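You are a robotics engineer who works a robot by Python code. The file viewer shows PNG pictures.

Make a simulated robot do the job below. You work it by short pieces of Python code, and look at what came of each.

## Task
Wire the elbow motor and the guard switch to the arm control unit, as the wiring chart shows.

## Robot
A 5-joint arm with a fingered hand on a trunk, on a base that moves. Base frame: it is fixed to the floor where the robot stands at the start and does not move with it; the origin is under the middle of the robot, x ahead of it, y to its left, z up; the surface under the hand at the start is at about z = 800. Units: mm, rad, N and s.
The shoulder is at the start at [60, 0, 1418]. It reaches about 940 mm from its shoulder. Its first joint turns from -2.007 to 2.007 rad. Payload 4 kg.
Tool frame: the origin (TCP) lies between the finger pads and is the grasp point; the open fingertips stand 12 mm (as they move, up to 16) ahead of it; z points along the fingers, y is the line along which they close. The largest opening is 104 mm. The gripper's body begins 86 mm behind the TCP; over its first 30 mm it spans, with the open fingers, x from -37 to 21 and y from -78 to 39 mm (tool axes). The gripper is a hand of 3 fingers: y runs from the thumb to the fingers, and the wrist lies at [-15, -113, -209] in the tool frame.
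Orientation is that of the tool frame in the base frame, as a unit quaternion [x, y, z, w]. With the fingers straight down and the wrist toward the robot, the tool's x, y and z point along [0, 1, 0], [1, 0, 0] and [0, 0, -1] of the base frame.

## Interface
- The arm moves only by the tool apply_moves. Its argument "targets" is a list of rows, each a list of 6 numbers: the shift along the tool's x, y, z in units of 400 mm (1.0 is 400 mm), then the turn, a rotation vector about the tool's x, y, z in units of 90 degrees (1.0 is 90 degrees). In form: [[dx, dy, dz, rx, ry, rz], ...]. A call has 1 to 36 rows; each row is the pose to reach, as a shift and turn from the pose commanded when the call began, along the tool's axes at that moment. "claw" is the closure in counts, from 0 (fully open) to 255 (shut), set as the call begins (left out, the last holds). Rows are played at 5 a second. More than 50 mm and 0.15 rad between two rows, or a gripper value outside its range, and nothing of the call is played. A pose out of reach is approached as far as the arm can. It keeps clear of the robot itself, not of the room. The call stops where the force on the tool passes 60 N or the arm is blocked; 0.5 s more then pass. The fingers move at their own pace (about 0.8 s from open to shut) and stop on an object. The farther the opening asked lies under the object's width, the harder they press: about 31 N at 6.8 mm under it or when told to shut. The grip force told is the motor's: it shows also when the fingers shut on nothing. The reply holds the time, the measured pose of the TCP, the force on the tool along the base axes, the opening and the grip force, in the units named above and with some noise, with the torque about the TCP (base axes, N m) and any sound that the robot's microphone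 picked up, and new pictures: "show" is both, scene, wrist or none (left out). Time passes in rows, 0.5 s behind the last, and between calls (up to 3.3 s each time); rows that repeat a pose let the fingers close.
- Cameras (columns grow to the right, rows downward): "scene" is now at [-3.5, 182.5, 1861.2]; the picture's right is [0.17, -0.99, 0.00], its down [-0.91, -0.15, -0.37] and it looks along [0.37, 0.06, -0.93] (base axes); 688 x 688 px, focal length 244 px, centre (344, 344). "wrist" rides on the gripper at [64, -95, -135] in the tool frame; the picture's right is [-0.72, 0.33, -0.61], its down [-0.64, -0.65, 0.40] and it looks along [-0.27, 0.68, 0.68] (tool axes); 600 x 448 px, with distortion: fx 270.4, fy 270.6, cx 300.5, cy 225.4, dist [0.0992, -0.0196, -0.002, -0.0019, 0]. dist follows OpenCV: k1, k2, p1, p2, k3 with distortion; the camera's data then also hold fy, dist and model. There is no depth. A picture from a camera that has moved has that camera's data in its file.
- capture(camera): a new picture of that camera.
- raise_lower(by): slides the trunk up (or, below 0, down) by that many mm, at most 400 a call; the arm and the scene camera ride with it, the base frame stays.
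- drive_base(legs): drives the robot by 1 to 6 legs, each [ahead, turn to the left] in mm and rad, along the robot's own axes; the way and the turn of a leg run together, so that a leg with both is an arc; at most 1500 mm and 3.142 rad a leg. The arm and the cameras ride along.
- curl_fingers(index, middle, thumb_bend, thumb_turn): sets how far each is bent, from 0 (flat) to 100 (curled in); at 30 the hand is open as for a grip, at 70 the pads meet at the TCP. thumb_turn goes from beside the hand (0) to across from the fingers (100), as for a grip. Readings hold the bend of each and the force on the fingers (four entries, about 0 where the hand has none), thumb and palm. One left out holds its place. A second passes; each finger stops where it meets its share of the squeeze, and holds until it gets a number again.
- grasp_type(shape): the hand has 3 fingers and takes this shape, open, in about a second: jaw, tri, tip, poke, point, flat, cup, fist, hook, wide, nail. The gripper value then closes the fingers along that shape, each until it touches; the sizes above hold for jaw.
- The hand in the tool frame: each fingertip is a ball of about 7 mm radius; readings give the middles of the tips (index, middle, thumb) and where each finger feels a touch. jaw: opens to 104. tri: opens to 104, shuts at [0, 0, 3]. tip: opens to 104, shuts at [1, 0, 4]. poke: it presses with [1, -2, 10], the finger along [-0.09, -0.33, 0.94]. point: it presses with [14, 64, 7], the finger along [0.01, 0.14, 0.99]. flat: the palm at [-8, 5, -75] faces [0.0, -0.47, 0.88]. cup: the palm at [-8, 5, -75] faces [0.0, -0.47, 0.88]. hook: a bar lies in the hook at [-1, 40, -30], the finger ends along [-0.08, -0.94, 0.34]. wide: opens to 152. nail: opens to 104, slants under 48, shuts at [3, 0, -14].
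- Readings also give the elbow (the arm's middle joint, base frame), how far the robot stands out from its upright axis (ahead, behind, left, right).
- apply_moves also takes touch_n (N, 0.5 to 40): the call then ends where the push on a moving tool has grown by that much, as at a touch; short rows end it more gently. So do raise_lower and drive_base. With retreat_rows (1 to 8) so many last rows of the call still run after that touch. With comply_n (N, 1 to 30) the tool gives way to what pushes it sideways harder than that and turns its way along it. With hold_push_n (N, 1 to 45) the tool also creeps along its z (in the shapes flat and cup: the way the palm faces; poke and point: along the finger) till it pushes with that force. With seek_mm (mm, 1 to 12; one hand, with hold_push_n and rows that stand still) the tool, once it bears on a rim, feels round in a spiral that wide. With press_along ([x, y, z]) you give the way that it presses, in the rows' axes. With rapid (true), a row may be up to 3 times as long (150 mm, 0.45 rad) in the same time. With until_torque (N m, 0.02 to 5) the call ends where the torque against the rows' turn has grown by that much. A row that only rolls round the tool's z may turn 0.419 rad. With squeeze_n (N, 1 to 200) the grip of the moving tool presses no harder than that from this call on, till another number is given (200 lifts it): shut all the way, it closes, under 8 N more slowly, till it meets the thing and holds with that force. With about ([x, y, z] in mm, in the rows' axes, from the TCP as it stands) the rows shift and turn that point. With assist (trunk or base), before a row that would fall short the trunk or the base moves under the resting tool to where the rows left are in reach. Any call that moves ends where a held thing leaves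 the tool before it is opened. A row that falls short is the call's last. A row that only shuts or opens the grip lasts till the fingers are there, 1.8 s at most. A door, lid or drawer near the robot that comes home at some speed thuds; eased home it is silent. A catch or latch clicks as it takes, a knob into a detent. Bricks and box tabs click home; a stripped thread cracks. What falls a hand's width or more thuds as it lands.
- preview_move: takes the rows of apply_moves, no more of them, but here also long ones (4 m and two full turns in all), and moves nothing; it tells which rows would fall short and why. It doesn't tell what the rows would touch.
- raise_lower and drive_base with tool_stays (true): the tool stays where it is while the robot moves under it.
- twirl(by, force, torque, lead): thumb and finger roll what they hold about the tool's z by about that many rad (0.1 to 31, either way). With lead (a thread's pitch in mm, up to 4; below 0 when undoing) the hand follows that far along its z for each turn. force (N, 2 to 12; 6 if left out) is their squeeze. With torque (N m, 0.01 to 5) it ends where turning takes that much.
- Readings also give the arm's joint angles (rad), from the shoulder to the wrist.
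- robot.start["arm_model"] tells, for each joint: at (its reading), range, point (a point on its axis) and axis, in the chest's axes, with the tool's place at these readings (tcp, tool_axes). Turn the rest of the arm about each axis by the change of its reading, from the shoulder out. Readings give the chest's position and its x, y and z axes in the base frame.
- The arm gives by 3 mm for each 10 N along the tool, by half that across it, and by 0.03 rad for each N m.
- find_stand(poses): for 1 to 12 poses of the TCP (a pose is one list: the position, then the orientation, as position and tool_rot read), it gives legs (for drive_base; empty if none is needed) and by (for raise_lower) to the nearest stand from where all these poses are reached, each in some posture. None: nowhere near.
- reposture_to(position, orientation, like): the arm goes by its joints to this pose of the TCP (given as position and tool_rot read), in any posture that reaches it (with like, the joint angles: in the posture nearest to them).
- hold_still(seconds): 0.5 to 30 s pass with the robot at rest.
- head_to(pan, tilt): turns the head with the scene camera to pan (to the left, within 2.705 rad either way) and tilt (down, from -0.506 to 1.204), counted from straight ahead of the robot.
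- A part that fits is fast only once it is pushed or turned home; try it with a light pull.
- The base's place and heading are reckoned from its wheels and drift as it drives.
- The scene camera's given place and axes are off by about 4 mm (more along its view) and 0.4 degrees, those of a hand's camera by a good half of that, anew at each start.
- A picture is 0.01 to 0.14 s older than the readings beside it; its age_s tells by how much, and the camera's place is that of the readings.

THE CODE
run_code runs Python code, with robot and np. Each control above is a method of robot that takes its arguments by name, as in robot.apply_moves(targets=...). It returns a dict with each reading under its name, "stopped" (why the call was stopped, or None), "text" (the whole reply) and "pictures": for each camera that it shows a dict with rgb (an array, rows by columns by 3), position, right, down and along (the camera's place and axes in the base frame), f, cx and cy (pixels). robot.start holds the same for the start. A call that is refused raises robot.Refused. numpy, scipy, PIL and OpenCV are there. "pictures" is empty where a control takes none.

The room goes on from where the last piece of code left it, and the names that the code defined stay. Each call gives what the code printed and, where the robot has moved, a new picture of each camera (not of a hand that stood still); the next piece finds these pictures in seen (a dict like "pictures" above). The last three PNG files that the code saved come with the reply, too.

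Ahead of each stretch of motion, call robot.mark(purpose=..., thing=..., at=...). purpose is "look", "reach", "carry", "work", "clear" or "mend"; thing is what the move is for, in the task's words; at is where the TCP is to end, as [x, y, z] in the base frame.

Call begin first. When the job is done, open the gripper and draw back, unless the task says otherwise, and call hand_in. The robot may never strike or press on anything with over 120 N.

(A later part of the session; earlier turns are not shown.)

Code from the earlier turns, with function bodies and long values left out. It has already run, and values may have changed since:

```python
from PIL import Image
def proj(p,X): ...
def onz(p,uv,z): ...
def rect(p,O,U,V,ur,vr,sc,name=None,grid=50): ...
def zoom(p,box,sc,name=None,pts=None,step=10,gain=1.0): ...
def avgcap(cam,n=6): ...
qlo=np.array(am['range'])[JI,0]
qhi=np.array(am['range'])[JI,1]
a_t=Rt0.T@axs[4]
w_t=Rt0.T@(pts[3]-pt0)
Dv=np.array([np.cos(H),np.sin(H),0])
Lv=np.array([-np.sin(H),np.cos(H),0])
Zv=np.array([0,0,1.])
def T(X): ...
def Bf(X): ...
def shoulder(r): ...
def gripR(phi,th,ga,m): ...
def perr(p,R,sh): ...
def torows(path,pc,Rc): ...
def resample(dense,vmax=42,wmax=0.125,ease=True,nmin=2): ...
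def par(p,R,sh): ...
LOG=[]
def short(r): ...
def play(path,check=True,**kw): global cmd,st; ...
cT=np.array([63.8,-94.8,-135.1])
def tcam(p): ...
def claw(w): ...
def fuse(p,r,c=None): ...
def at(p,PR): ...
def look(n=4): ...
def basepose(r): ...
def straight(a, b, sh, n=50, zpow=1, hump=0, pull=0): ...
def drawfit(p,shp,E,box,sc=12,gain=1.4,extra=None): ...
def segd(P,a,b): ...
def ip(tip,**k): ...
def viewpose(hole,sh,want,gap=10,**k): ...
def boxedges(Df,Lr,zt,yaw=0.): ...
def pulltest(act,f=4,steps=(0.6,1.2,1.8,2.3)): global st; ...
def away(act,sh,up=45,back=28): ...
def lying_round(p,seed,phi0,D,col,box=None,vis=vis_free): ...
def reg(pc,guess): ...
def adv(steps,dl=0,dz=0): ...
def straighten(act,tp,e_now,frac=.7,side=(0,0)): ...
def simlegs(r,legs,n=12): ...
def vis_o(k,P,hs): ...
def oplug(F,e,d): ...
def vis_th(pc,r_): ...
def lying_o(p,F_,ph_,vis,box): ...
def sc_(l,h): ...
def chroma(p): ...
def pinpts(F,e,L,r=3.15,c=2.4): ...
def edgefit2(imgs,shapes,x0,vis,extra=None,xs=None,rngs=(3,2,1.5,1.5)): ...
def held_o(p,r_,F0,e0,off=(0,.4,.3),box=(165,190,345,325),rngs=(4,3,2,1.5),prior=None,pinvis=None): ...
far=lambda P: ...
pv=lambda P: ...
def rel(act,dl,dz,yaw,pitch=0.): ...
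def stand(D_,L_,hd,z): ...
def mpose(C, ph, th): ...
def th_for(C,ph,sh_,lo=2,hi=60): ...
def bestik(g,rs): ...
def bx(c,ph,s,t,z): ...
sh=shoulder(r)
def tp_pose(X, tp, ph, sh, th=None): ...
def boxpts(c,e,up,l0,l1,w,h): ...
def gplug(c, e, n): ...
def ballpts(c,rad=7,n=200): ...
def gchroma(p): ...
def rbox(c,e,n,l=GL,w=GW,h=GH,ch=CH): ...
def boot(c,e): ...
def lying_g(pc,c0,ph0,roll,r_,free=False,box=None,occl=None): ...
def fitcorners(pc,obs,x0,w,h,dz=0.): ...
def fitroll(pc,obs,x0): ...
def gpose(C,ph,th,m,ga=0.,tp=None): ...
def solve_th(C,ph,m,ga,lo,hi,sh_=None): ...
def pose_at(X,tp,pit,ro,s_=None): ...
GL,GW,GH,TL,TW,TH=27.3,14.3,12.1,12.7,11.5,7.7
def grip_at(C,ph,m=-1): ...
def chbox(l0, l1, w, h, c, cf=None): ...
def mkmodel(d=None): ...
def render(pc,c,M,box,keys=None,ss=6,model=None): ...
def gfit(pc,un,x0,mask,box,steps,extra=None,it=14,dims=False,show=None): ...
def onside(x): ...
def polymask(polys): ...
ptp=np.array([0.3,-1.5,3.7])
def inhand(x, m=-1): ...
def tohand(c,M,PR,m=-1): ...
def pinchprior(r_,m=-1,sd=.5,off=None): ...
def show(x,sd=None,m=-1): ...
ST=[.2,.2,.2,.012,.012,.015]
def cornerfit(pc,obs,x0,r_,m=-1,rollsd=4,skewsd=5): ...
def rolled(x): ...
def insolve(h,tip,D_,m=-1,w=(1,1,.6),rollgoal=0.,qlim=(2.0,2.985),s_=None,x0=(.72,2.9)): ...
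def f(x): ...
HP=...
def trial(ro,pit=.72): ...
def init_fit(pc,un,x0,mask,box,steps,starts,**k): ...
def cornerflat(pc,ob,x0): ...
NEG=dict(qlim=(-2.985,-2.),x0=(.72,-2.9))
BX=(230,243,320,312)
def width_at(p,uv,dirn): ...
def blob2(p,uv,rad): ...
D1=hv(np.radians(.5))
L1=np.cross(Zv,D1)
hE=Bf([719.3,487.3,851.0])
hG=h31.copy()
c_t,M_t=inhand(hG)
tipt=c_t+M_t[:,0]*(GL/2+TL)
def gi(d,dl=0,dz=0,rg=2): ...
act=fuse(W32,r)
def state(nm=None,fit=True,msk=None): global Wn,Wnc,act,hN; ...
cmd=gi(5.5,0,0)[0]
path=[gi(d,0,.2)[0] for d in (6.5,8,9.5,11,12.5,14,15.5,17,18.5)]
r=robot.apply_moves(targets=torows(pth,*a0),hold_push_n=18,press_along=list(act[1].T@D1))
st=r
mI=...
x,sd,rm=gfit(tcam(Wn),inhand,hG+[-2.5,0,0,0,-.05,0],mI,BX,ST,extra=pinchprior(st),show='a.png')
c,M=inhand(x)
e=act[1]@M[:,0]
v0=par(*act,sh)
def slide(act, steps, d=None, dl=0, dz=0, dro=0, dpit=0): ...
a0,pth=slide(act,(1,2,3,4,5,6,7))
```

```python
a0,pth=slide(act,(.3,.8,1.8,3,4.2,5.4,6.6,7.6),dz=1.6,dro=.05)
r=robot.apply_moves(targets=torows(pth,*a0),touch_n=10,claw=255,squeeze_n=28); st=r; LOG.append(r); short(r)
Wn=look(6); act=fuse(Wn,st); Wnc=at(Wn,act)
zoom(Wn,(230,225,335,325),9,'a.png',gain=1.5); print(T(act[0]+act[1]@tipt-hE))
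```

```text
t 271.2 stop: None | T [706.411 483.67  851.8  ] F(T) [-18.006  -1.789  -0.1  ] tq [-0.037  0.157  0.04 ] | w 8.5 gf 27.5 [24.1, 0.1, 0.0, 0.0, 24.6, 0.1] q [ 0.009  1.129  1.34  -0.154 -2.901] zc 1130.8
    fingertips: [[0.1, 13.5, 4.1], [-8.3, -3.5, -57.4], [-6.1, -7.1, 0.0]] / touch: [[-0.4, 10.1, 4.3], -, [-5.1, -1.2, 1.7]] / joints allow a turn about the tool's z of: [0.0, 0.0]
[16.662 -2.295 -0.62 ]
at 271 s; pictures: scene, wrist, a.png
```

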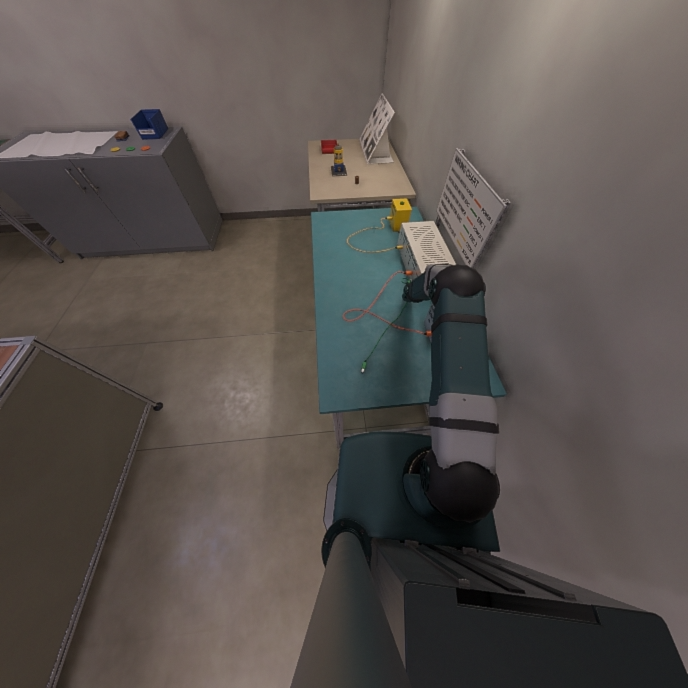

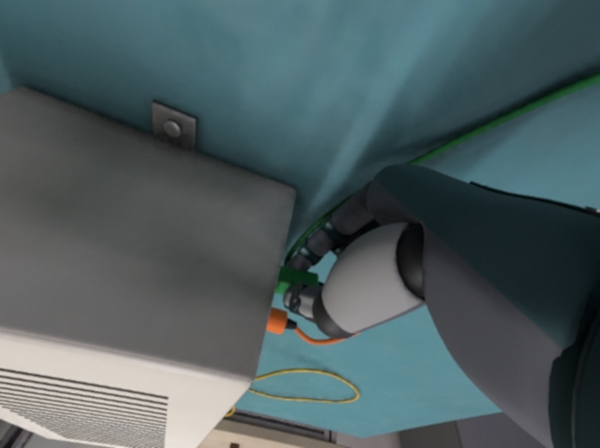

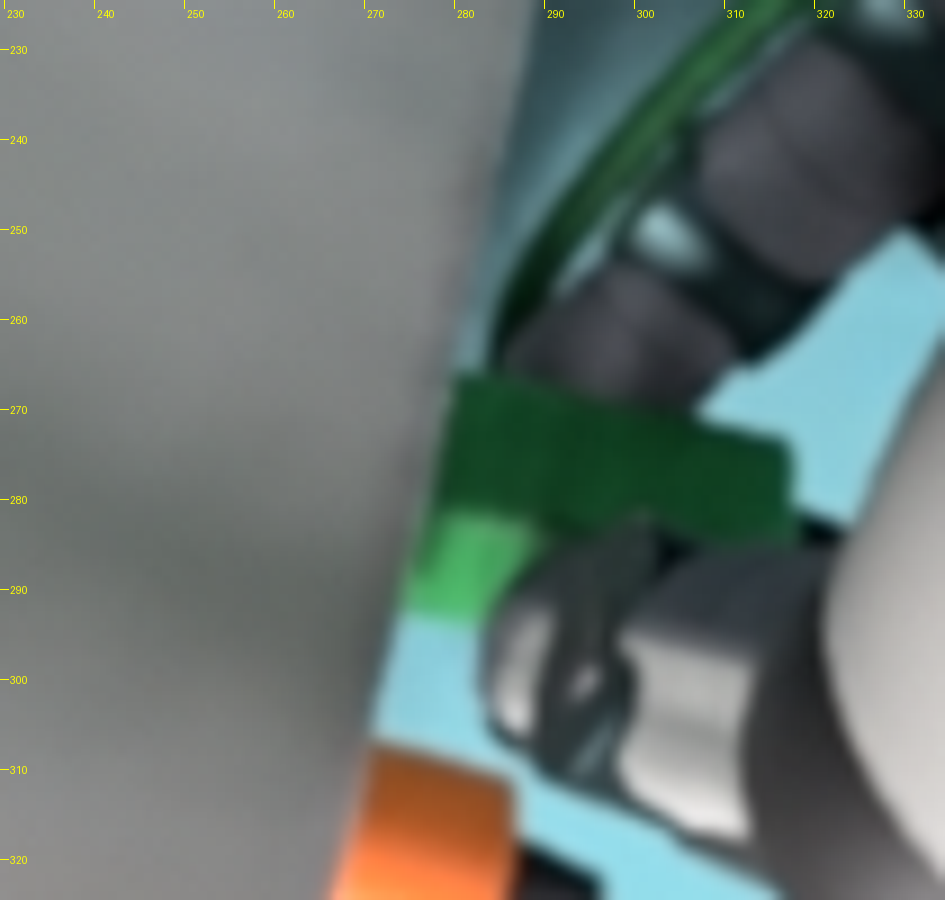

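```python
v0=par(*act,sh); X0=act[0]+act[1]@ptp; a0=pose_at(X0,ptp,v0[3],v0[4])
pth=[pose_at(X0+D1*d+Zv*z-L1*l,ptp,v0[3],v0[4]) for d,z,l in ((0,1.2,.3),(0,2.4,.6),(.3,3.6,.7),(.8,4.6,.7),(1.6,5.4,.7),(2.4,5.8,.7))]
r=robot.apply_moves(targets=torows(pth,*a0),touch_n=10); st=r; LOG.append(r); short(r)
Wn=look(6); act=fuse(Wn,st); Wnc=at(Wn,act)
zoom(Wn,(230,225,335,325),9,'a.png',gain=1.5); print(T(act[0]+act[1]@tipt-hE))
```

```text
t 272.7 stop: None | T [709.438 482.128 854.   ] F(T) [-14.959  -0.228  -5.7  ] tq [-0.042  0.198  0.02 ] | w 7.4 gf 27.8 [28.2, 0.0, 0.0, 0.0, 22.4, 0.0] q [ 0.012  1.122  1.342 -0.148 -2.897] zc 1130.9
    fingertips: [[-0.2, 13.8, 5.0], [-8.3, -3.5, -57.4], [-5.2, -6.0, -0.1]] / touch: [[-0.5, 10.0, 4.4], -, [-4.9, -1.9, 0.5]] / joints allow a turn about the tool's z of: [0.0, 0.0] / heard: snap
[19.973 -2.67   1.719]
at 273 s; pictures: scene, wrist, a.png
```

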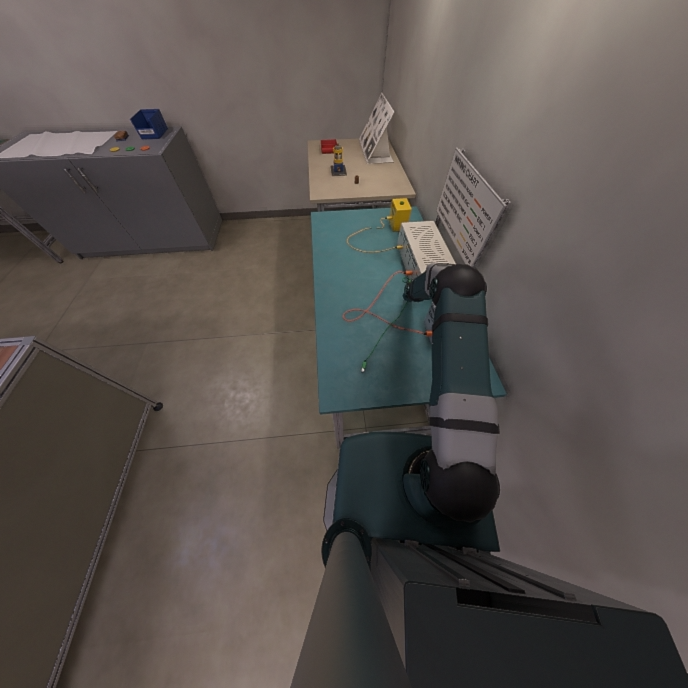

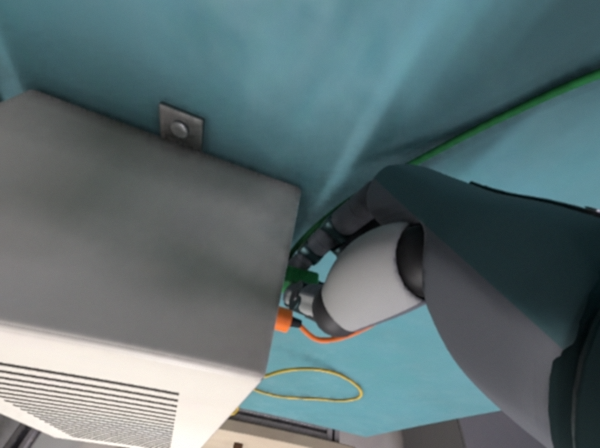

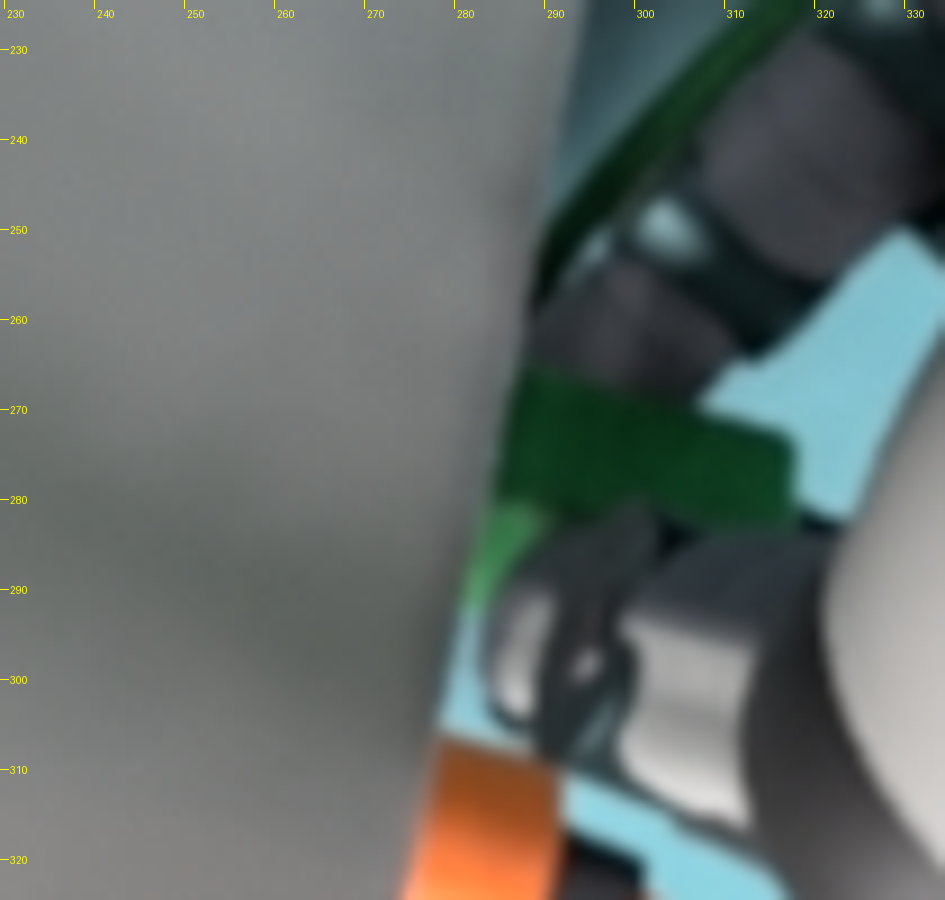

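```python
pS,_=avgcap('scene',6); pW=look(4)
Image.fromarray(np.clip(pW['rgb']*1.2,0,255).astype(np.uint8)).resize((1200,896),Image.BICUBIC).save('w.png')
rect(pS,Bf([0,0,805]),-Lv,Dv,(-850,50),(250,850),1.3,'top.png')
print(T(pS['position']))
```

```text
[ 348.581 -280.913 1585.9  ]
at 273 s; pictures: w.png, top.png
```

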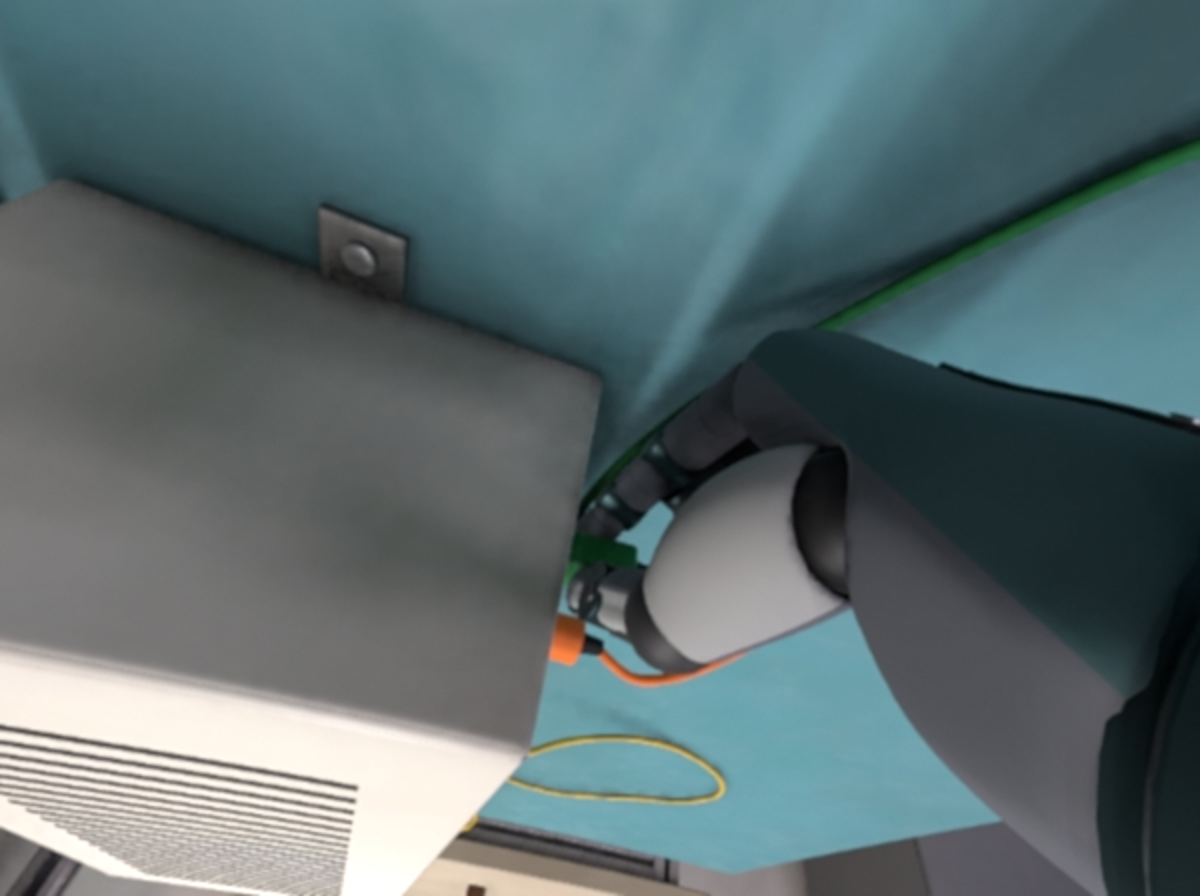

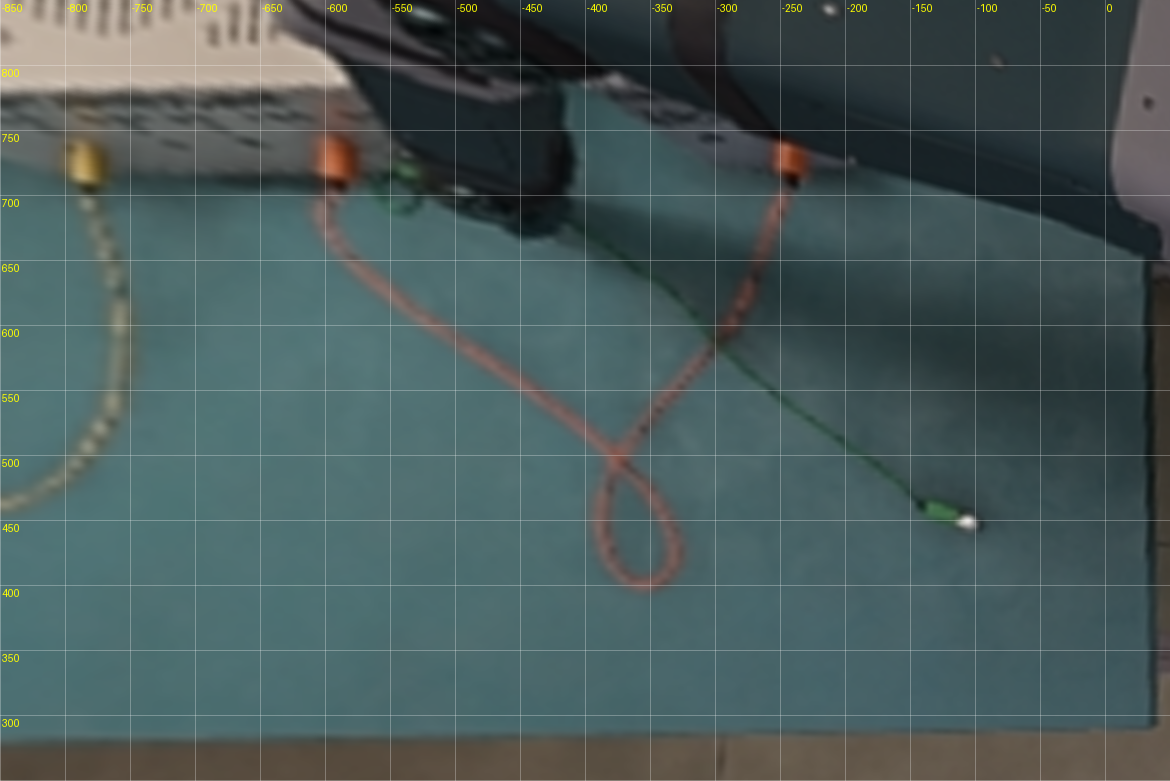

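```python
print('cmd-act',T(cmd[0]-act[0]))
a0,pth=slide(act,[3.5,7,10,12,12.5,12.5,12.5],d=-D1,dz=-3)
robot.mark(purpose='work',thing='green plug in unit ENC 2 (light pull)',at=[float(x) for x in pth[-1][0]])
r=robot.apply_moves(targets=torows(pth,*a0)); st=r; LOG.append(r); short(r)
Wn=look(4); act2=fuse(Wn,st); print('moved',T(act2[0]-act[0]))
zoom(Wn,(250,230,360,350),8,'w.png',gain=1.6)
```

```text
cmd-act [-1.378  1.754 -2.654]
t 274.2 stop: None | T [704.992 482.609 854.7  ] F(T) [ 4.693 -0.282 -4.4  ] tq [-0.047 -0.017 -0.05 ] | w 5.8 gf 27.8 [29.6, 0.0, 0.0, 0.0, 25.5, 0.0] q [ 0.005  1.122  1.344 -0.152 -2.902] zc 1130.0
    mean force: [4.54, -2.12, -4.74] / fingertips: [[0.3, 13.2, 4.1], [-8.3, -3.5, -57.4], [-4.0, -7.8, 1.4]] / touch: [[0.1, 8.8, 3.7], -, [-2.4, -3.3, 2.0]] / joints allow a turn about the tool's z of: [0.0, 0.0]
moved [-4.067  0.836  0.159]
at 274 s; pictures: scene, wrist, w.png
```

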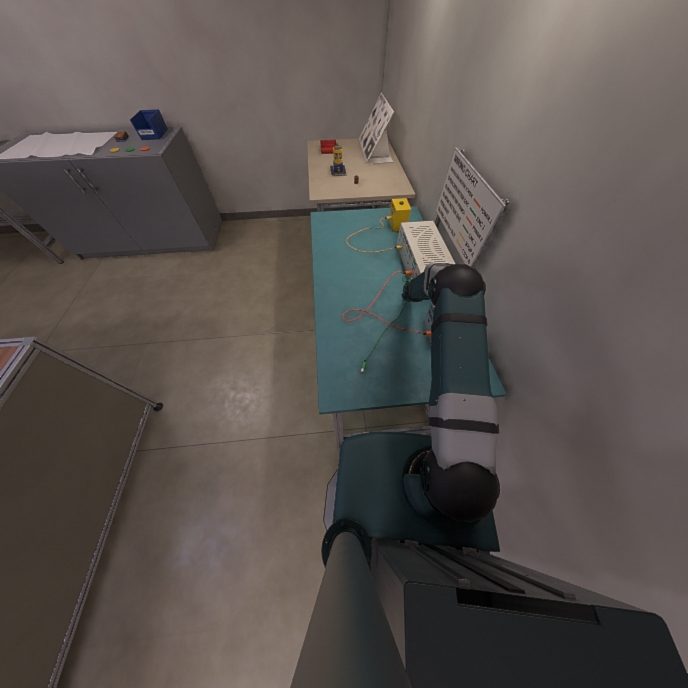

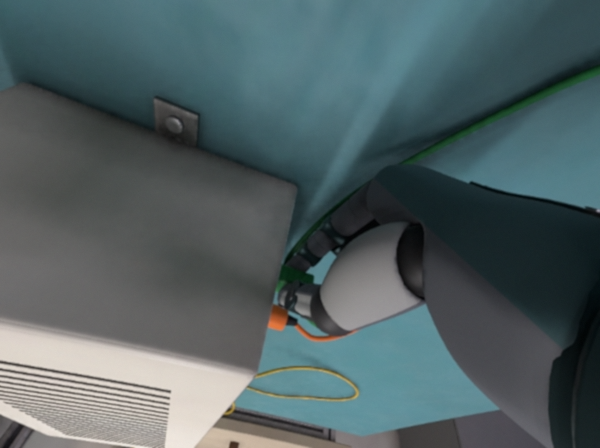

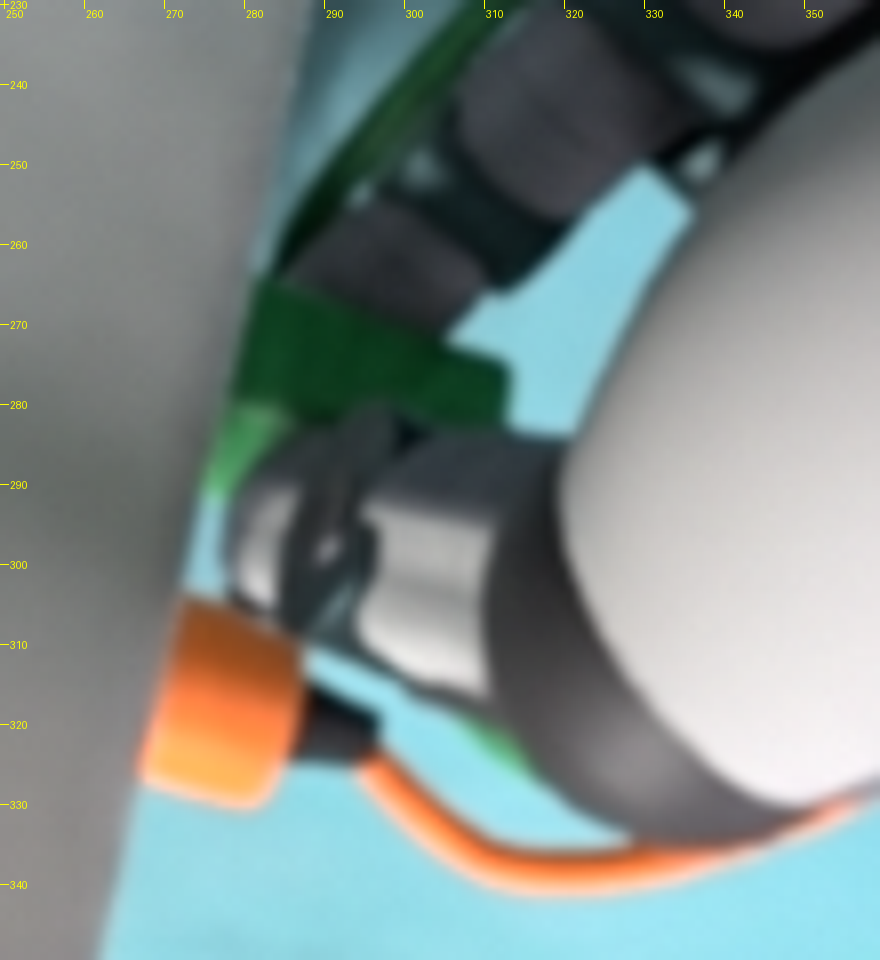

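```python
act=act2
print('a_t',a_t,'NEG',NEG,'par',par(*act,sh),'qlim',qlo,qhi)
print('HP',HP); print('tool axes T',[T(act[1][:,i]) for i in range(3)])
CB=Bf([455,125,809.8]); phB=np.radians(-105); hM=Bf([723,273,851])
def hand_B(th,sk):
    # body centre 2 mm ahead of the pinch
    c,M=inhand(np.r_[0,0,0,th,sk,0],1); return np.r_[ptp+M[:,0]*2+M[:,2]*(-1.3),th,sk,0]
# check sign conventions
R=gripR(0,np.radians(40),0,1); c,M=inhand(hand_B(np.radians(40),np.radians(10)),1); print('plug axes',[T(R@M[:,i]).round(2) for i in range(3)])
from scipy.optimize import brentq
for S in [(250,800),(200,800),(250,700),(300,750),(200,700),(150,800)]:
    s_=Bf([*S,1131])
    for sk in (-10,0,10):
        f=lambda th:perr(*gpose(CB,phB-np.radians(sk),th,1),s_)
        try: th=brentq(f,.1,1.3)
        except: print(S,sk,'none'); continue
        g=gpose(CB,phB-np.radians(sk),th,1); out='S %s sk %d th %.1f par %s'%(S,sk,np.degrees(th),par(*g,s_)[[1,3,4]].round(2))
        for ql,x0 in (((2.0,2.985),(.5,2.9)),((-2.9,-2.0),(.5,-2.85))):
            gi_,e,x=insolve(hand_B(th,np.radians(sk)),hM,D1,m=1,qlim=ql,s_=s_,x0=x0); out+=' | err %s x %s'%(e.round(1),x.round(2))
        print(out)
```

```text
a_t [-0.     0.602  0.799] NEG {'qlim': (-2.985, -2.0), 'x0': (0.72, -2.9)} par [  1.025 572.4   854.193   0.744  -2.9  ] qlim [-1.955 -0.314  0.035 -2.007 -3.002] [1.955 2.705 2.566 2.007 3.002]
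HP [[  0.  12.  11.]
 [  5.  47. -35.]
 [ 14.  41. -75.]
 [-15.  41. -75.]
 [-15.  41. -45.]
 [-30.  39. -90.]
 [ 15.  39. -90.]
 [-20.   0.   4.]
 [ 28.   0.   7.]]
tool axes T [array([ 0.923, -0.342, -0.175]), array([-0.202, -0.045, -0.978]), array([ 0.327,  0.938, -0.111])]
plug axes [array([0.98, 0.17, 0.  ]), array([-0.17,  0.98,  0.  ]), array([-0., -0.,  1.])]
(250, 800) -10 none
(250, 800) 0 none
S (250, 800) sk 10 th 50.9 par [515.4    0.53  -1.12] | err [ -7.5  -5.4 -14.1] x [0.43 2.98] | err [-15.9   1.7   5.8] x [ 0.54 -2.9 ]
(200, 800) -10 none
S (200, 800) sk 0 th 71.5 par [496.83   0.26  -1.37] | err [-15.7  -5.4 -17.9] x [0.6  2.74] | err [-34.2   1.5  10.9] x [ 0.67 -2.9 ]
S (200, 800) sk 10 th 43.4 par [547.38   0.62  -1.  ] | err [  2.2  -6.3 -15.6] x [0.4  2.98] | err [-6.1  1.6  4.8] x [ 0.55 -2.9 ]
(250, 700) -10 none
(250, 700) 0 none
S (250, 700) sk 10 th 44.7 par [433.41   0.6   -1.02] | err [  4.   -5.9 -15.7] x [0.4  2.98] | err [-4.   1.5  5.1] x [ 0.55 -2.9 ]
(300, 750) -10 none
(300, 750) 0 none
S (300, 750) sk 10 th 57.9 par [440.24   0.44  -1.21] | err [-14.3  -4.5 -13. ] x [0.44 2.98] | err [-22.7   1.9   6.7] x [ 0.52 -2.9 ]
(200, 700) -10 none
S (200, 700) sk 0 th 57.7 par [425.58   0.44  -1.21] | err [-2.9 -2.1 -7.4] x [0.6  2.98] | err [-15.1   2.2  11.1] x [ 0.7 -2.9]
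S (200, 700) sk 10 th 37.8 par [467.04   0.68  -0.91] | err [ 13.1  -6.9 -17.2] x [0.37 2.98] | err [4.5 1.8 5.6] x [ 0.58 -2.87]
(150, 800) -10 none
S (150, 800) sk 0 th 57.8 par [537.27   0.44  -1.21] | err [-6.1 -2.3 -7.5] x [0.6  2.98] | err [-18.7   2.3  11. ] x [ 0.7 -2.9]
S (150, 800) sk 10 th 37.7 par [579.15   0.68  -0.91] | err [ 10.   -7.2 -16.9] x [0.38 2.98] | err [2.  1.5 4.2] x [ 0.57 -2.9 ]
at 274 s; pictures: none, as the robot has not moved
```

```python
last=None
for r_ in LOG:
    b=basepose(r_); k=(round(b[0][0]/8),round(b[0][1]/8),round(b[1]/2))
    if k!=last: print(r_['time_s'],b[0].round(0),round(b[1],1),r_['stands out'] if 'stands out' in r_ else '')
    last=k
print(st['text'])
```

```text
12.7 [   6.   41. 1418.] 82.5 [286.0, 286.0, 326.0, 670.0]
55.1 [  56.  617. 1390.] 68.7 [631.0, 286.0, 326.0, 460.0]
68.2 [  81.  681. 1232.] 68.9 [564.0, 286.0, 326.0, 513.0]
133.5 [  43.  382. 1231.] 74.2 [292.0, 286.0, 326.0, 427.0]
135.5 [  45.  383. 1231.] 74.2 [286.0, 286.0, 326.0, 383.0]
151.3 [  43.  384. 1232.] 74.2 [286.0, 286.0, 326.0, 740.0]
153.2 [  45.  383. 1231.] 74.2 [286.0, 286.0, 326.0, 737.0]
173.8 [  44.  384. 1232.] 74.2 [364.0, 286.0, 326.0, 636.0]
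179.9 [  45.  382. 1231.] 74.2 [368.0, 286.0, 326.0, 646.0]
194.7 [ 515. -378. 1232.] -179.3 [559.0, 286.0, 326.0, 326.0]
200.2 [ 526. -325. 1232.] 79.3 [559.0, 286.0, 326.0, 326.0]
271.2 [ 523. -326. 1131.] 79.4 [840.0, 286.0, 326.0, 326.0]
274.2 [ 525. -326. 1130.] 79.3 [841.0, 286.0, 326.0, 326.0]
time_s: 274.2
position: [829.0, 206.6, 854.7]
tool_rot: [0.676, -0.313, 0.17, -0.645]
ft_force: [4.3, -1.9, -4.4]
mean force: [4.54, -2.12, -4.74]
ft_torque: [-0.05, 0.0, -0.05]
grip_width: 5.8
grip_force: 27.8
shape: tip
bend: [64.0, 100.0, 68.0, 100.0]
finger forces: [29.6, 0.0, 0.0, 0.0, 25.5, 0.0]
fingertips: [[0.3, 13.2, 4.1], [-8.3, -3.5, -57.4], [-4.0, -7.8, 1.4]]
touch: [[0.1, 8.8, 3.7], -, [-2.4, -3.3, 2.0]]
joint angles: [0.005, 1.122, 0.0, 1.344, 0.0, -0.152, -2.902]
elbow: [577.8, -162.1, 1244.7]
joints allow a turn about the tool's z of: [0.0, 0.0]
trunk travel left (down, up): [-644.0, 346.0]
robot x, y, heading: [376.8, -486.3, 1.026]
stands out: [841.0, 286.0, 326.0, 326.0]
chest position: [378.3, -488.2, 1130.0]
chest axes: [[0.5163, 0.8564, -0.0005], [-0.8564, 0.5163, 0.0004], [0.0006, 0.0002, 1.0]]
head pan, tilt: [0.099, 0.998]
stops so far: 1
at 274 s; pictures: none, as the robot has not moved
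```

```python
sh=shoulder(st)
for X,pit,ro in [((480,150,900),1.1,-1.0),((490,180,900),1.2,-1.0),((480,120,900),1.2,-1.0),((500,160,890),1.0,-1.0),((460,170,890),1.1,-1.0)]:
    g=pose_at(Bf(X),ptp,pit,ro); pc=at(Wn,g); q,e1,e2=bestik(g,st)
    print(X,pit,'B px',proj(pc,Bf([455,125,807]))[0].round(),'cam',T(pc['position']).round(),'dist',np.linalg.norm(pc['position']-Bf([455,125,807])).round(),'q',q.round(2),round(e1,1))
a0,pth=slide(act,[0],d=D1)
X0=act[0]+act[1]@ptp; v0=par(*act,sh)
P_=lambda d,l,z,dro=0,dp=0:pose_at(X0+D1*d+L1*l+Zv*z,ptp,v0[3]+dp,v0[4]+dro)
head=[P_(2.5,0,-2),P_(2.5,0,-2),P_(-3,-7,-2),P_(-16,-20,0),P_(-40,-32,14,.04)]
gT=pose_at(Bf((480,150,900)),ptp,1.1,-1.0)
dense=straight(head[-1],gT,sh,n=80,hump=45,pull=40)
rest=resample(dense,vmax=42,wmax=.14,ease=False)+[gT]
path=head+rest
for g in path:
    low=min((g[0]+g[1]@h)[2] for h in HP); print(T(g[0]).round(),'cam',T(g[0]+g[1]@cT).round(),'wrist',T(g[0]+g[1]@w_t).round(),'low',round(low))
print(robot.preview_move(targets=torows(path,*a0))['text'])
```

```text
(480, 150, 900) 1.1 B px [200. 220.] cam [ 460.   25. 1027.] dist 241.0 q [-0.38  0.37  2.33 -0.03 -1.  ] 0.0
(490, 180, 900) 1.2 B px [175. 200.] cam [ 463.   69. 1038.] dist 238.0 q [-0.34  0.45  2.16  0.16 -1.  ] 0.0
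(480, 120, 900) 1.2 B px [242. 231.] cam [ 459.    7. 1038.] dist 259.0 q [-0.39  0.34  2.35  0.08 -1.  ] 0.0
(500, 160, 890) 1.0 B px [189. 193.] cam [ 475.   24. 1004.] dist 222.0 q [-0.33  0.41  2.38 -0.21 -1.  ] 0.0
(460, 170, 890) 1.1 B px [173. 238.] cam [ 444.   44. 1017.] dist 225.0 q [-0.41  0.44  2.26 -0.03 -1.  ] 0.0
[707. 483. 852.] cam [741. 338. 949.] wrist [647. 297. 989.] low 809
[707. 483. 852.] cam [741. 338. 949.] wrist [647. 297. 989.] low 809
[702. 476. 852.] cam [736. 331. 949.] wrist [643. 289. 989.] low 809
[689. 462. 854.] cam [725. 319. 951.] wrist [633. 275. 991.] low 811
[665. 450. 868.] cam [705. 306. 963.] wrist [ 613.  262. 1006.] low 826
[639. 425. 883.] cam [679. 279. 975.] wrist [ 590.  243. 1029.] low 843
[613. 399. 897.] cam [652. 252. 988.] wrist [ 568.  223. 1052.] low 861
[588. 373. 910.] cam [ 626.  226. 1000.] wrist [ 548.  205. 1074.] low 879
[565. 347. 920.] cam [ 601.  199. 1011.] wrist [ 530.  187. 1093.] low 894
[545. 321. 927.] cam [ 577.  173. 1019.] wrist [ 514.  170. 1109.] low 907
[528. 295. 931.] cam [ 556.  148. 1026.] wrist [ 501.  154. 1121.] low 911
[514. 270. 932.] cam [ 536.  125. 1030.] wrist [ 491.  139. 1129.] low 912
[503. 245. 930.] cam [ 518.  102. 1032.] wrist [ 484.  124. 1134.] low 910
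[495. 221. 925.] cam [ 502.   81. 1032.] wrist [ 478.  110. 1135.] low 905
[488. 197. 919.] cam [ 487.   61. 1031.] wrist [ 475.   96. 1134.] low 900
[482. 174. 911.] cam [ 474.   42. 1029.] wrist [ 472.   83. 1131.] low 893
[477. 150. 903.] cam [ 461.   25. 1027.] wrist [ 471.   69. 1127.] low 886
[477. 150. 903.] cam [ 461.   25. 1027.] wrist [ 471.   69. 1127.] low 886
every row is in reach
fingertips at the last pose, as now bent (base frame): [[496.0, -19.0, 896.0], [479.0, -26.0, 957.0], [509.0, -33.0, 905.0]]
at 274 s; pictures: scene, wrist
```

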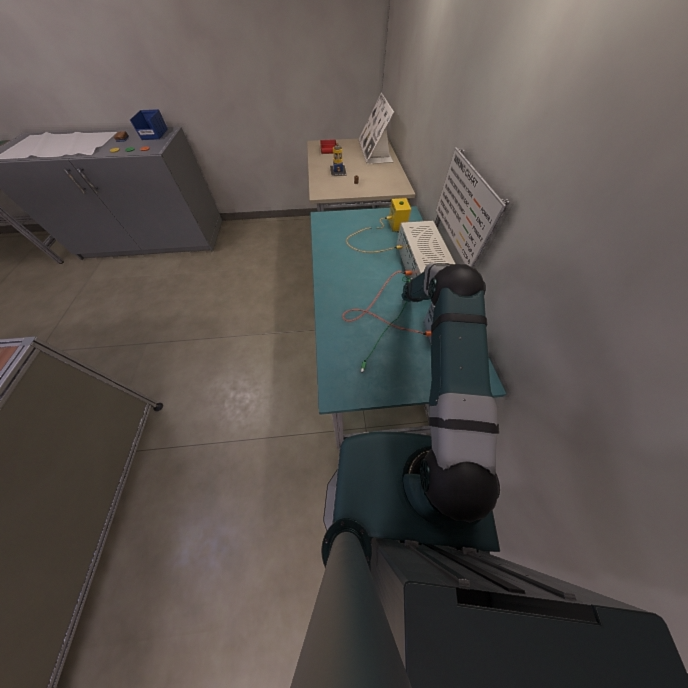

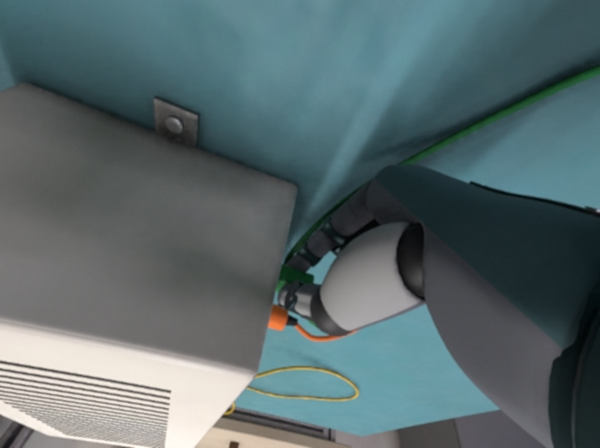

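```python
robot.mark(purpose='clear',thing='green plug in unit ENC 2',at=[float(x) for x in gT[0]])
path2=head+rest[:-1]
r=robot.apply_moves(targets=torows(path2,*a0),claw=claw(24),squeeze_n=12); st=r; LOG.append(r); short(r)
Wn=look(8); act=fuse(Wn,st); cmd=act; Wc=at(Wn,act); print(T(act[0]-gT[0]))
uv=proj(Wc,Bf([455,125,807]))[0]; bx=(int(uv[0]-35),int(uv[1]-35),int(uv[0]+35),int(uv[1]+35))
zoom(Wn,bx,12,'w.png',gain=1.2)
pS,_=avgcap('scene',6); rect(pS,Bf([0,0,805]),-Lv,Dv,(-850,50),(250,850),1.3,'top.png')
```

```text
t 278.0 stop: None | T [482.287 148.207 904.3  ] F(T) [-0.447 -0.806 -0.4  ] tq [-0.002 -0.022  0.01 ] | w 25.2 gf 0.1 [0.1, 0.0, 0.1, 0.0, 0.0, 0.1] q [-0.368  0.363  2.351 -0.054 -1.011] zc 1131.0
    fingertips: [[0.1, 19.8, 4.4], [-8.5, -3.9, -48.0], [0.1, -20.9, 3.3]] / joints allow a turn about the tool's z of: [0.0, 0.0]
[ 5.016 -2.426  1.835]
at 278 s; pictures: scene, wrist, w.png, top.png
```

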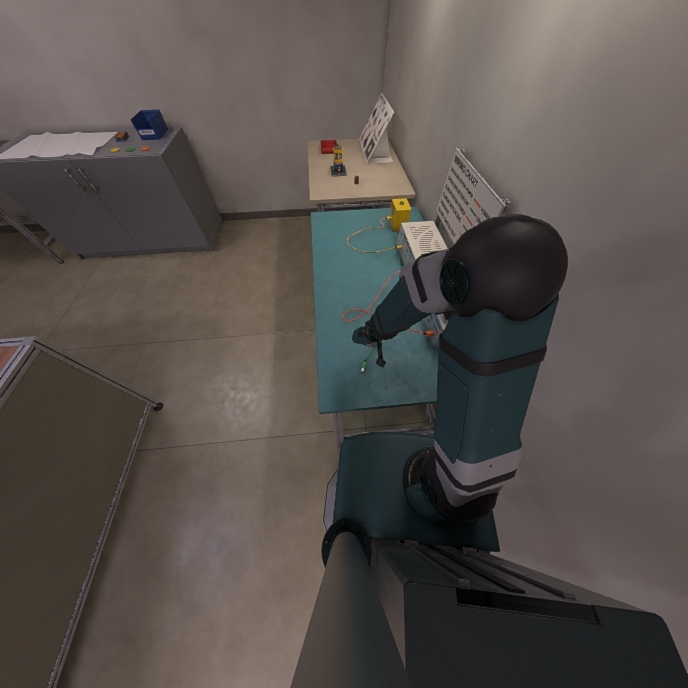

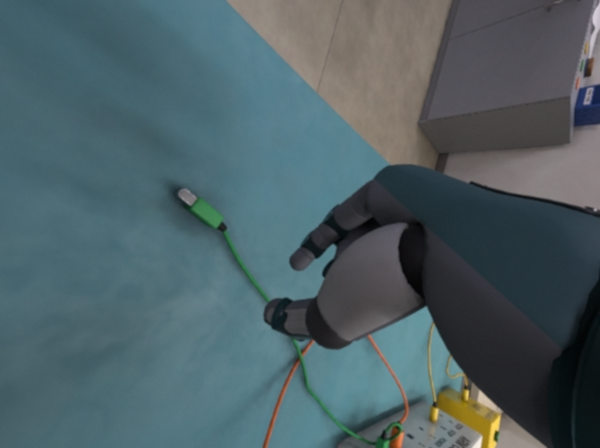

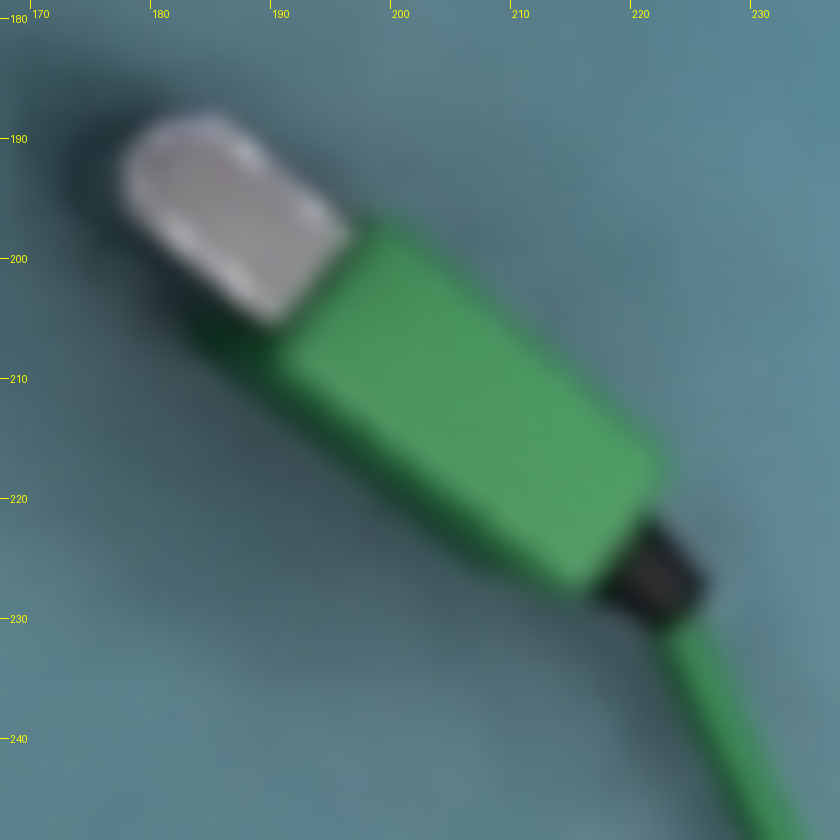

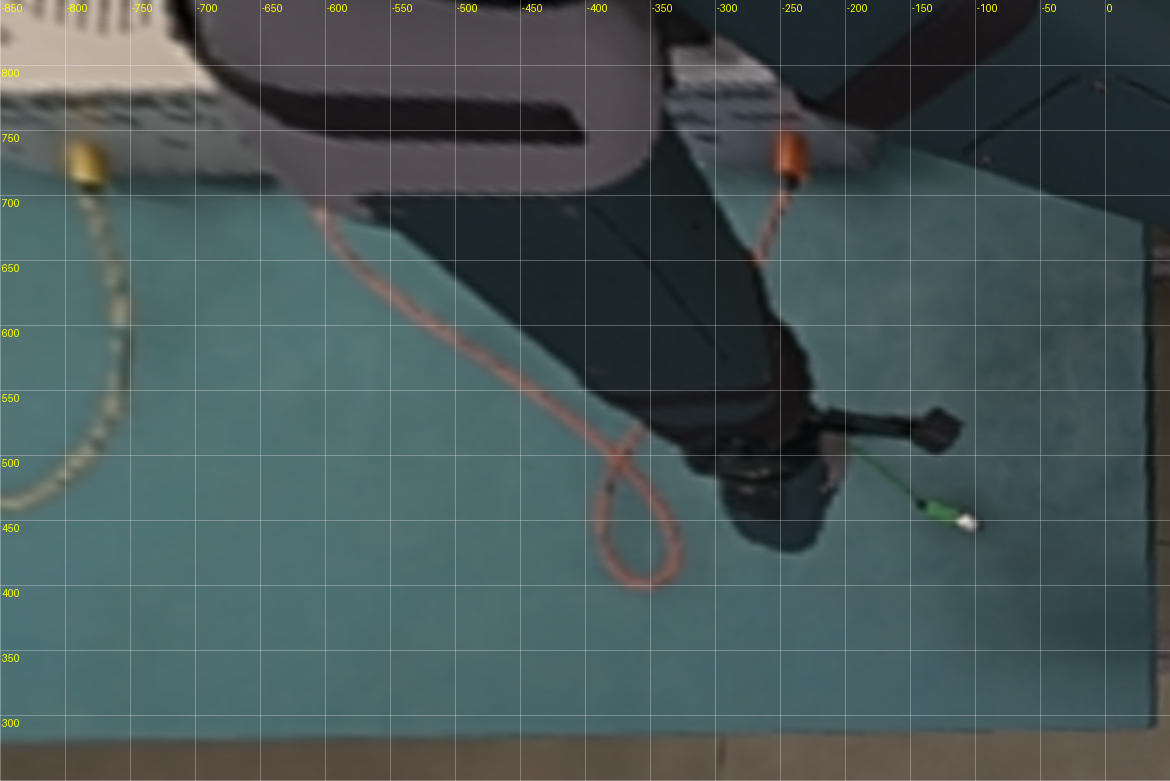

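```python
cs=np.array([(199.7,196.3),(190.3,208.5),(215.3,228.5),(223.7,217.2)])
for z in (815.6,813.4):
    P=np.array([T(onz(Wc,c,z)) for c in cs]); print(z,P[:,:2].round(1).tolist(),[round(float(np.linalg.norm(P[i]-P[(i+1)%4])),1) for i in range(4)])
c0=P.mean(0); e0=(P[0]+P[1]-P[2]-P[3]); ph=np.arctan2(e0[1],e0[0]); print(c0,np.degrees(ph))
allm=lambda UV:np.ones(len(UV),bool)
mk=polymask([[(214,229),(222,218),(240,230),(240,250),(220,250)]])
res={}
for ro in (0,np.pi/2):
    x,sd,rm=gfit(Wc,rolled,[c0[0],c0[1],ph,ro],mk,(168,178,236,240),[.2,.2,.012,.02],show='f%d.png'%(ro>0)); res[ro>0]=x; print(x[:2],np.degrees(x[2:]),'rms',rm)
zoom(Wn,(330,380,510,448),6,'w.png',gain=1.4)
```

```text
815.6 [[442.4, 113.8], [453.8, 109.9], [463.3, 134.6], [452.1, 138.7]] [12.1, 26.5, 11.9, 26.8]
813.4 [[442.2, 114.8], [453.7, 110.8], [463.3, 135.8], [452.0, 140.0]] [12.2, 26.8, 12.0, 27.0]
[452.817 125.352 813.4  ] -111.14922567447121
[452.868 123.728] [-110.676    3.204] rms 3.40394563386198
[452.882 124.668] [-110.933   97.977] rms 4.305345107617564
at 278 s; pictures: f0.png, f1.png, w.png
```

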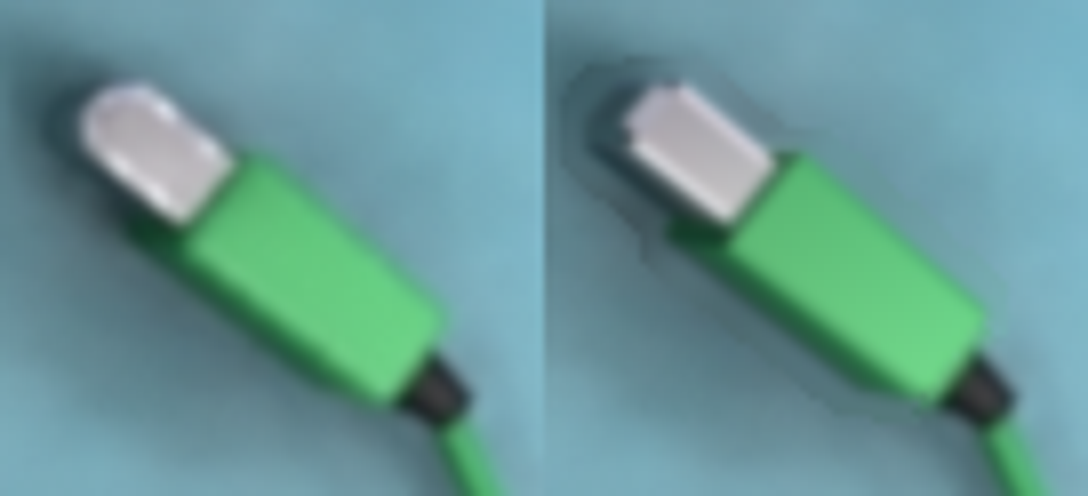

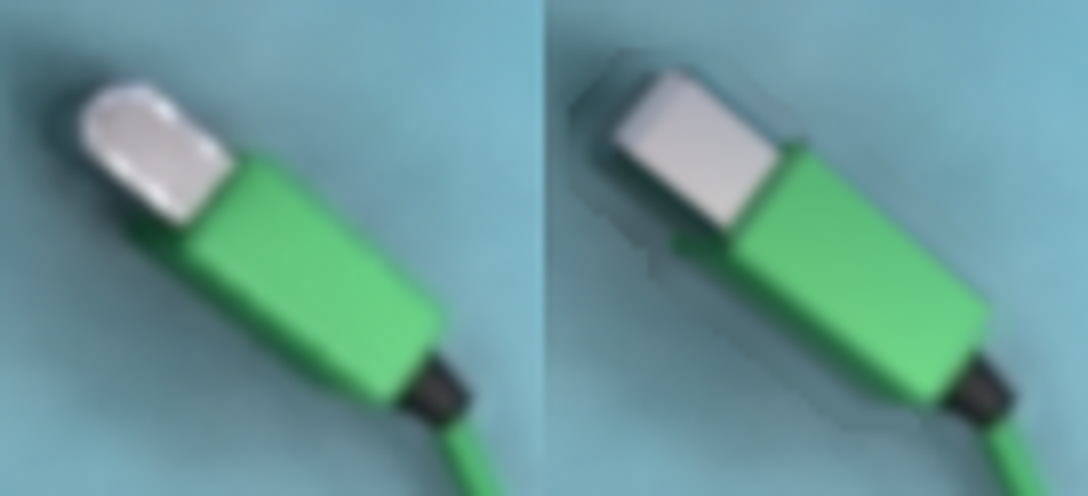

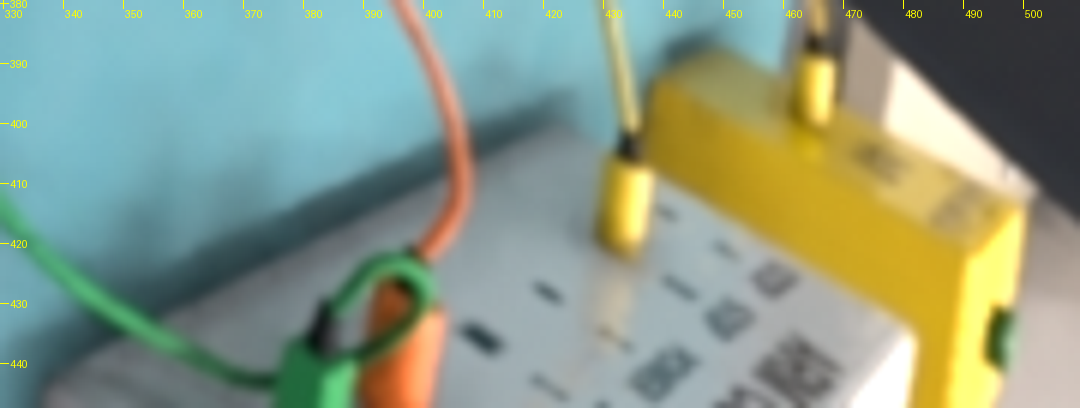

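```python
xB=res[False].copy(); xB[3]=0
cB,MB=rolled(xB); CB=cB-MB[:,0]*2+Zv*1.3; phB=xB[2]
for sk in (4,8,12):
  for SL in (650,750,850):
    def sol(SD):
        s_=Bf([SD,SL,1131]); f=lambda th:perr(*gpose(CB,phB-np.radians(sk),th,1),s_)
        th=brentq(f,.1,1.5); gi_,e,x=insolve(hand_B(th,np.radians(sk)),hM,D1,m=1,s_=s_,qlim=(-2.975,-2),x0=(.6,-2.9)); return th,e,x,par(*gi_,s_),par(*gpose(CB,phB-np.radians(sk),th,1),s_)
    best=None
    for SD in np.arange(100,400,4.):
        try: o=sol(SD)
        except: continue
        if best is None or abs(o[1][0])<abs(best[1][1][0]): best=(SD,o)
    SD,o=best; print('sk',sk,'S',SD,SL,'th %.1f'%np.degrees(o[0]),'err',o[1].round(1),'x',o[2].round(2),'rho ins %.0f pick %.0f'%(o[3][1],o[4][1]),'pick',o[4][3:].round(2))
ims=[]
for th in (30,45):
    c,M=inhand(hand_B(np.radians(th),np.radians(8)),1)
    ims.append(drawfit(tcam(pW),gplug(c,M[:,0],M[:,1]),[],(240,230,360,350),sc=5,gain=1.3))
I=Image.new('RGB',(1200,600)); I.paste(ims[0],(0,0)); I.paste(ims[1],(600,0)); I.save('w.png')
```

```text
sk 4 S 268.0 650 th 45.1 err [-0.4  1.6  5.3] x [ 0.64 -2.97] rho ins 356 pick 378 pick [ 0.6  -1.03]
sk 4 S 204.0 750 th 41.9 err [-0.3  1.7  5.1] x [ 0.64 -2.97] rho ins 471 pick 502 pick [ 0.64 -0.98]
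sk 4 S 136.0 850 th 39.3 err [0.2 1.8 5. ] x [ 0.64 -2.97] rho ins 591 pick 626 pick [ 0.67 -0.94]
sk 8 S 296.0 650 th 42.9 err [0.3 0.8 2.4] x [ 0.57 -2.97] rho ins 328 pick 374 pick [ 0.63 -1.  ]
sk 8 S 240.0 750 th 40.0 err [-0.3  0.7  2.1] x [ 0.57 -2.97] rho ins 439 pick 493 pick [ 0.66 -0.95]
sk 8 S 180.0 850 th 37.7 err [-0.2  0.7  1.8] x [ 0.57 -2.97] rho ins 553 pick 613 pick [ 0.68 -0.91]
sk 12 S 324.0 650 th 40.9 err [0. 0. 0.] x [ 0.5  -2.96] rho ins 302 pick 371 pick [ 0.65 -0.96]
sk 12 S 268.0 750 th 37.5 err [-0.1 -0.  -0. ] x [ 0.51 -2.95] rho ins 414 pick 490 pick [ 0.69 -0.91]
sk 12 S 212.0 850 th 35.2 err [-0.2 -0.1 -0.1] x [ 0.51 -2.95] rho ins 527 pick 608 pick [ 0.71 -0.86]
at 278 s; pictures: w.png
```

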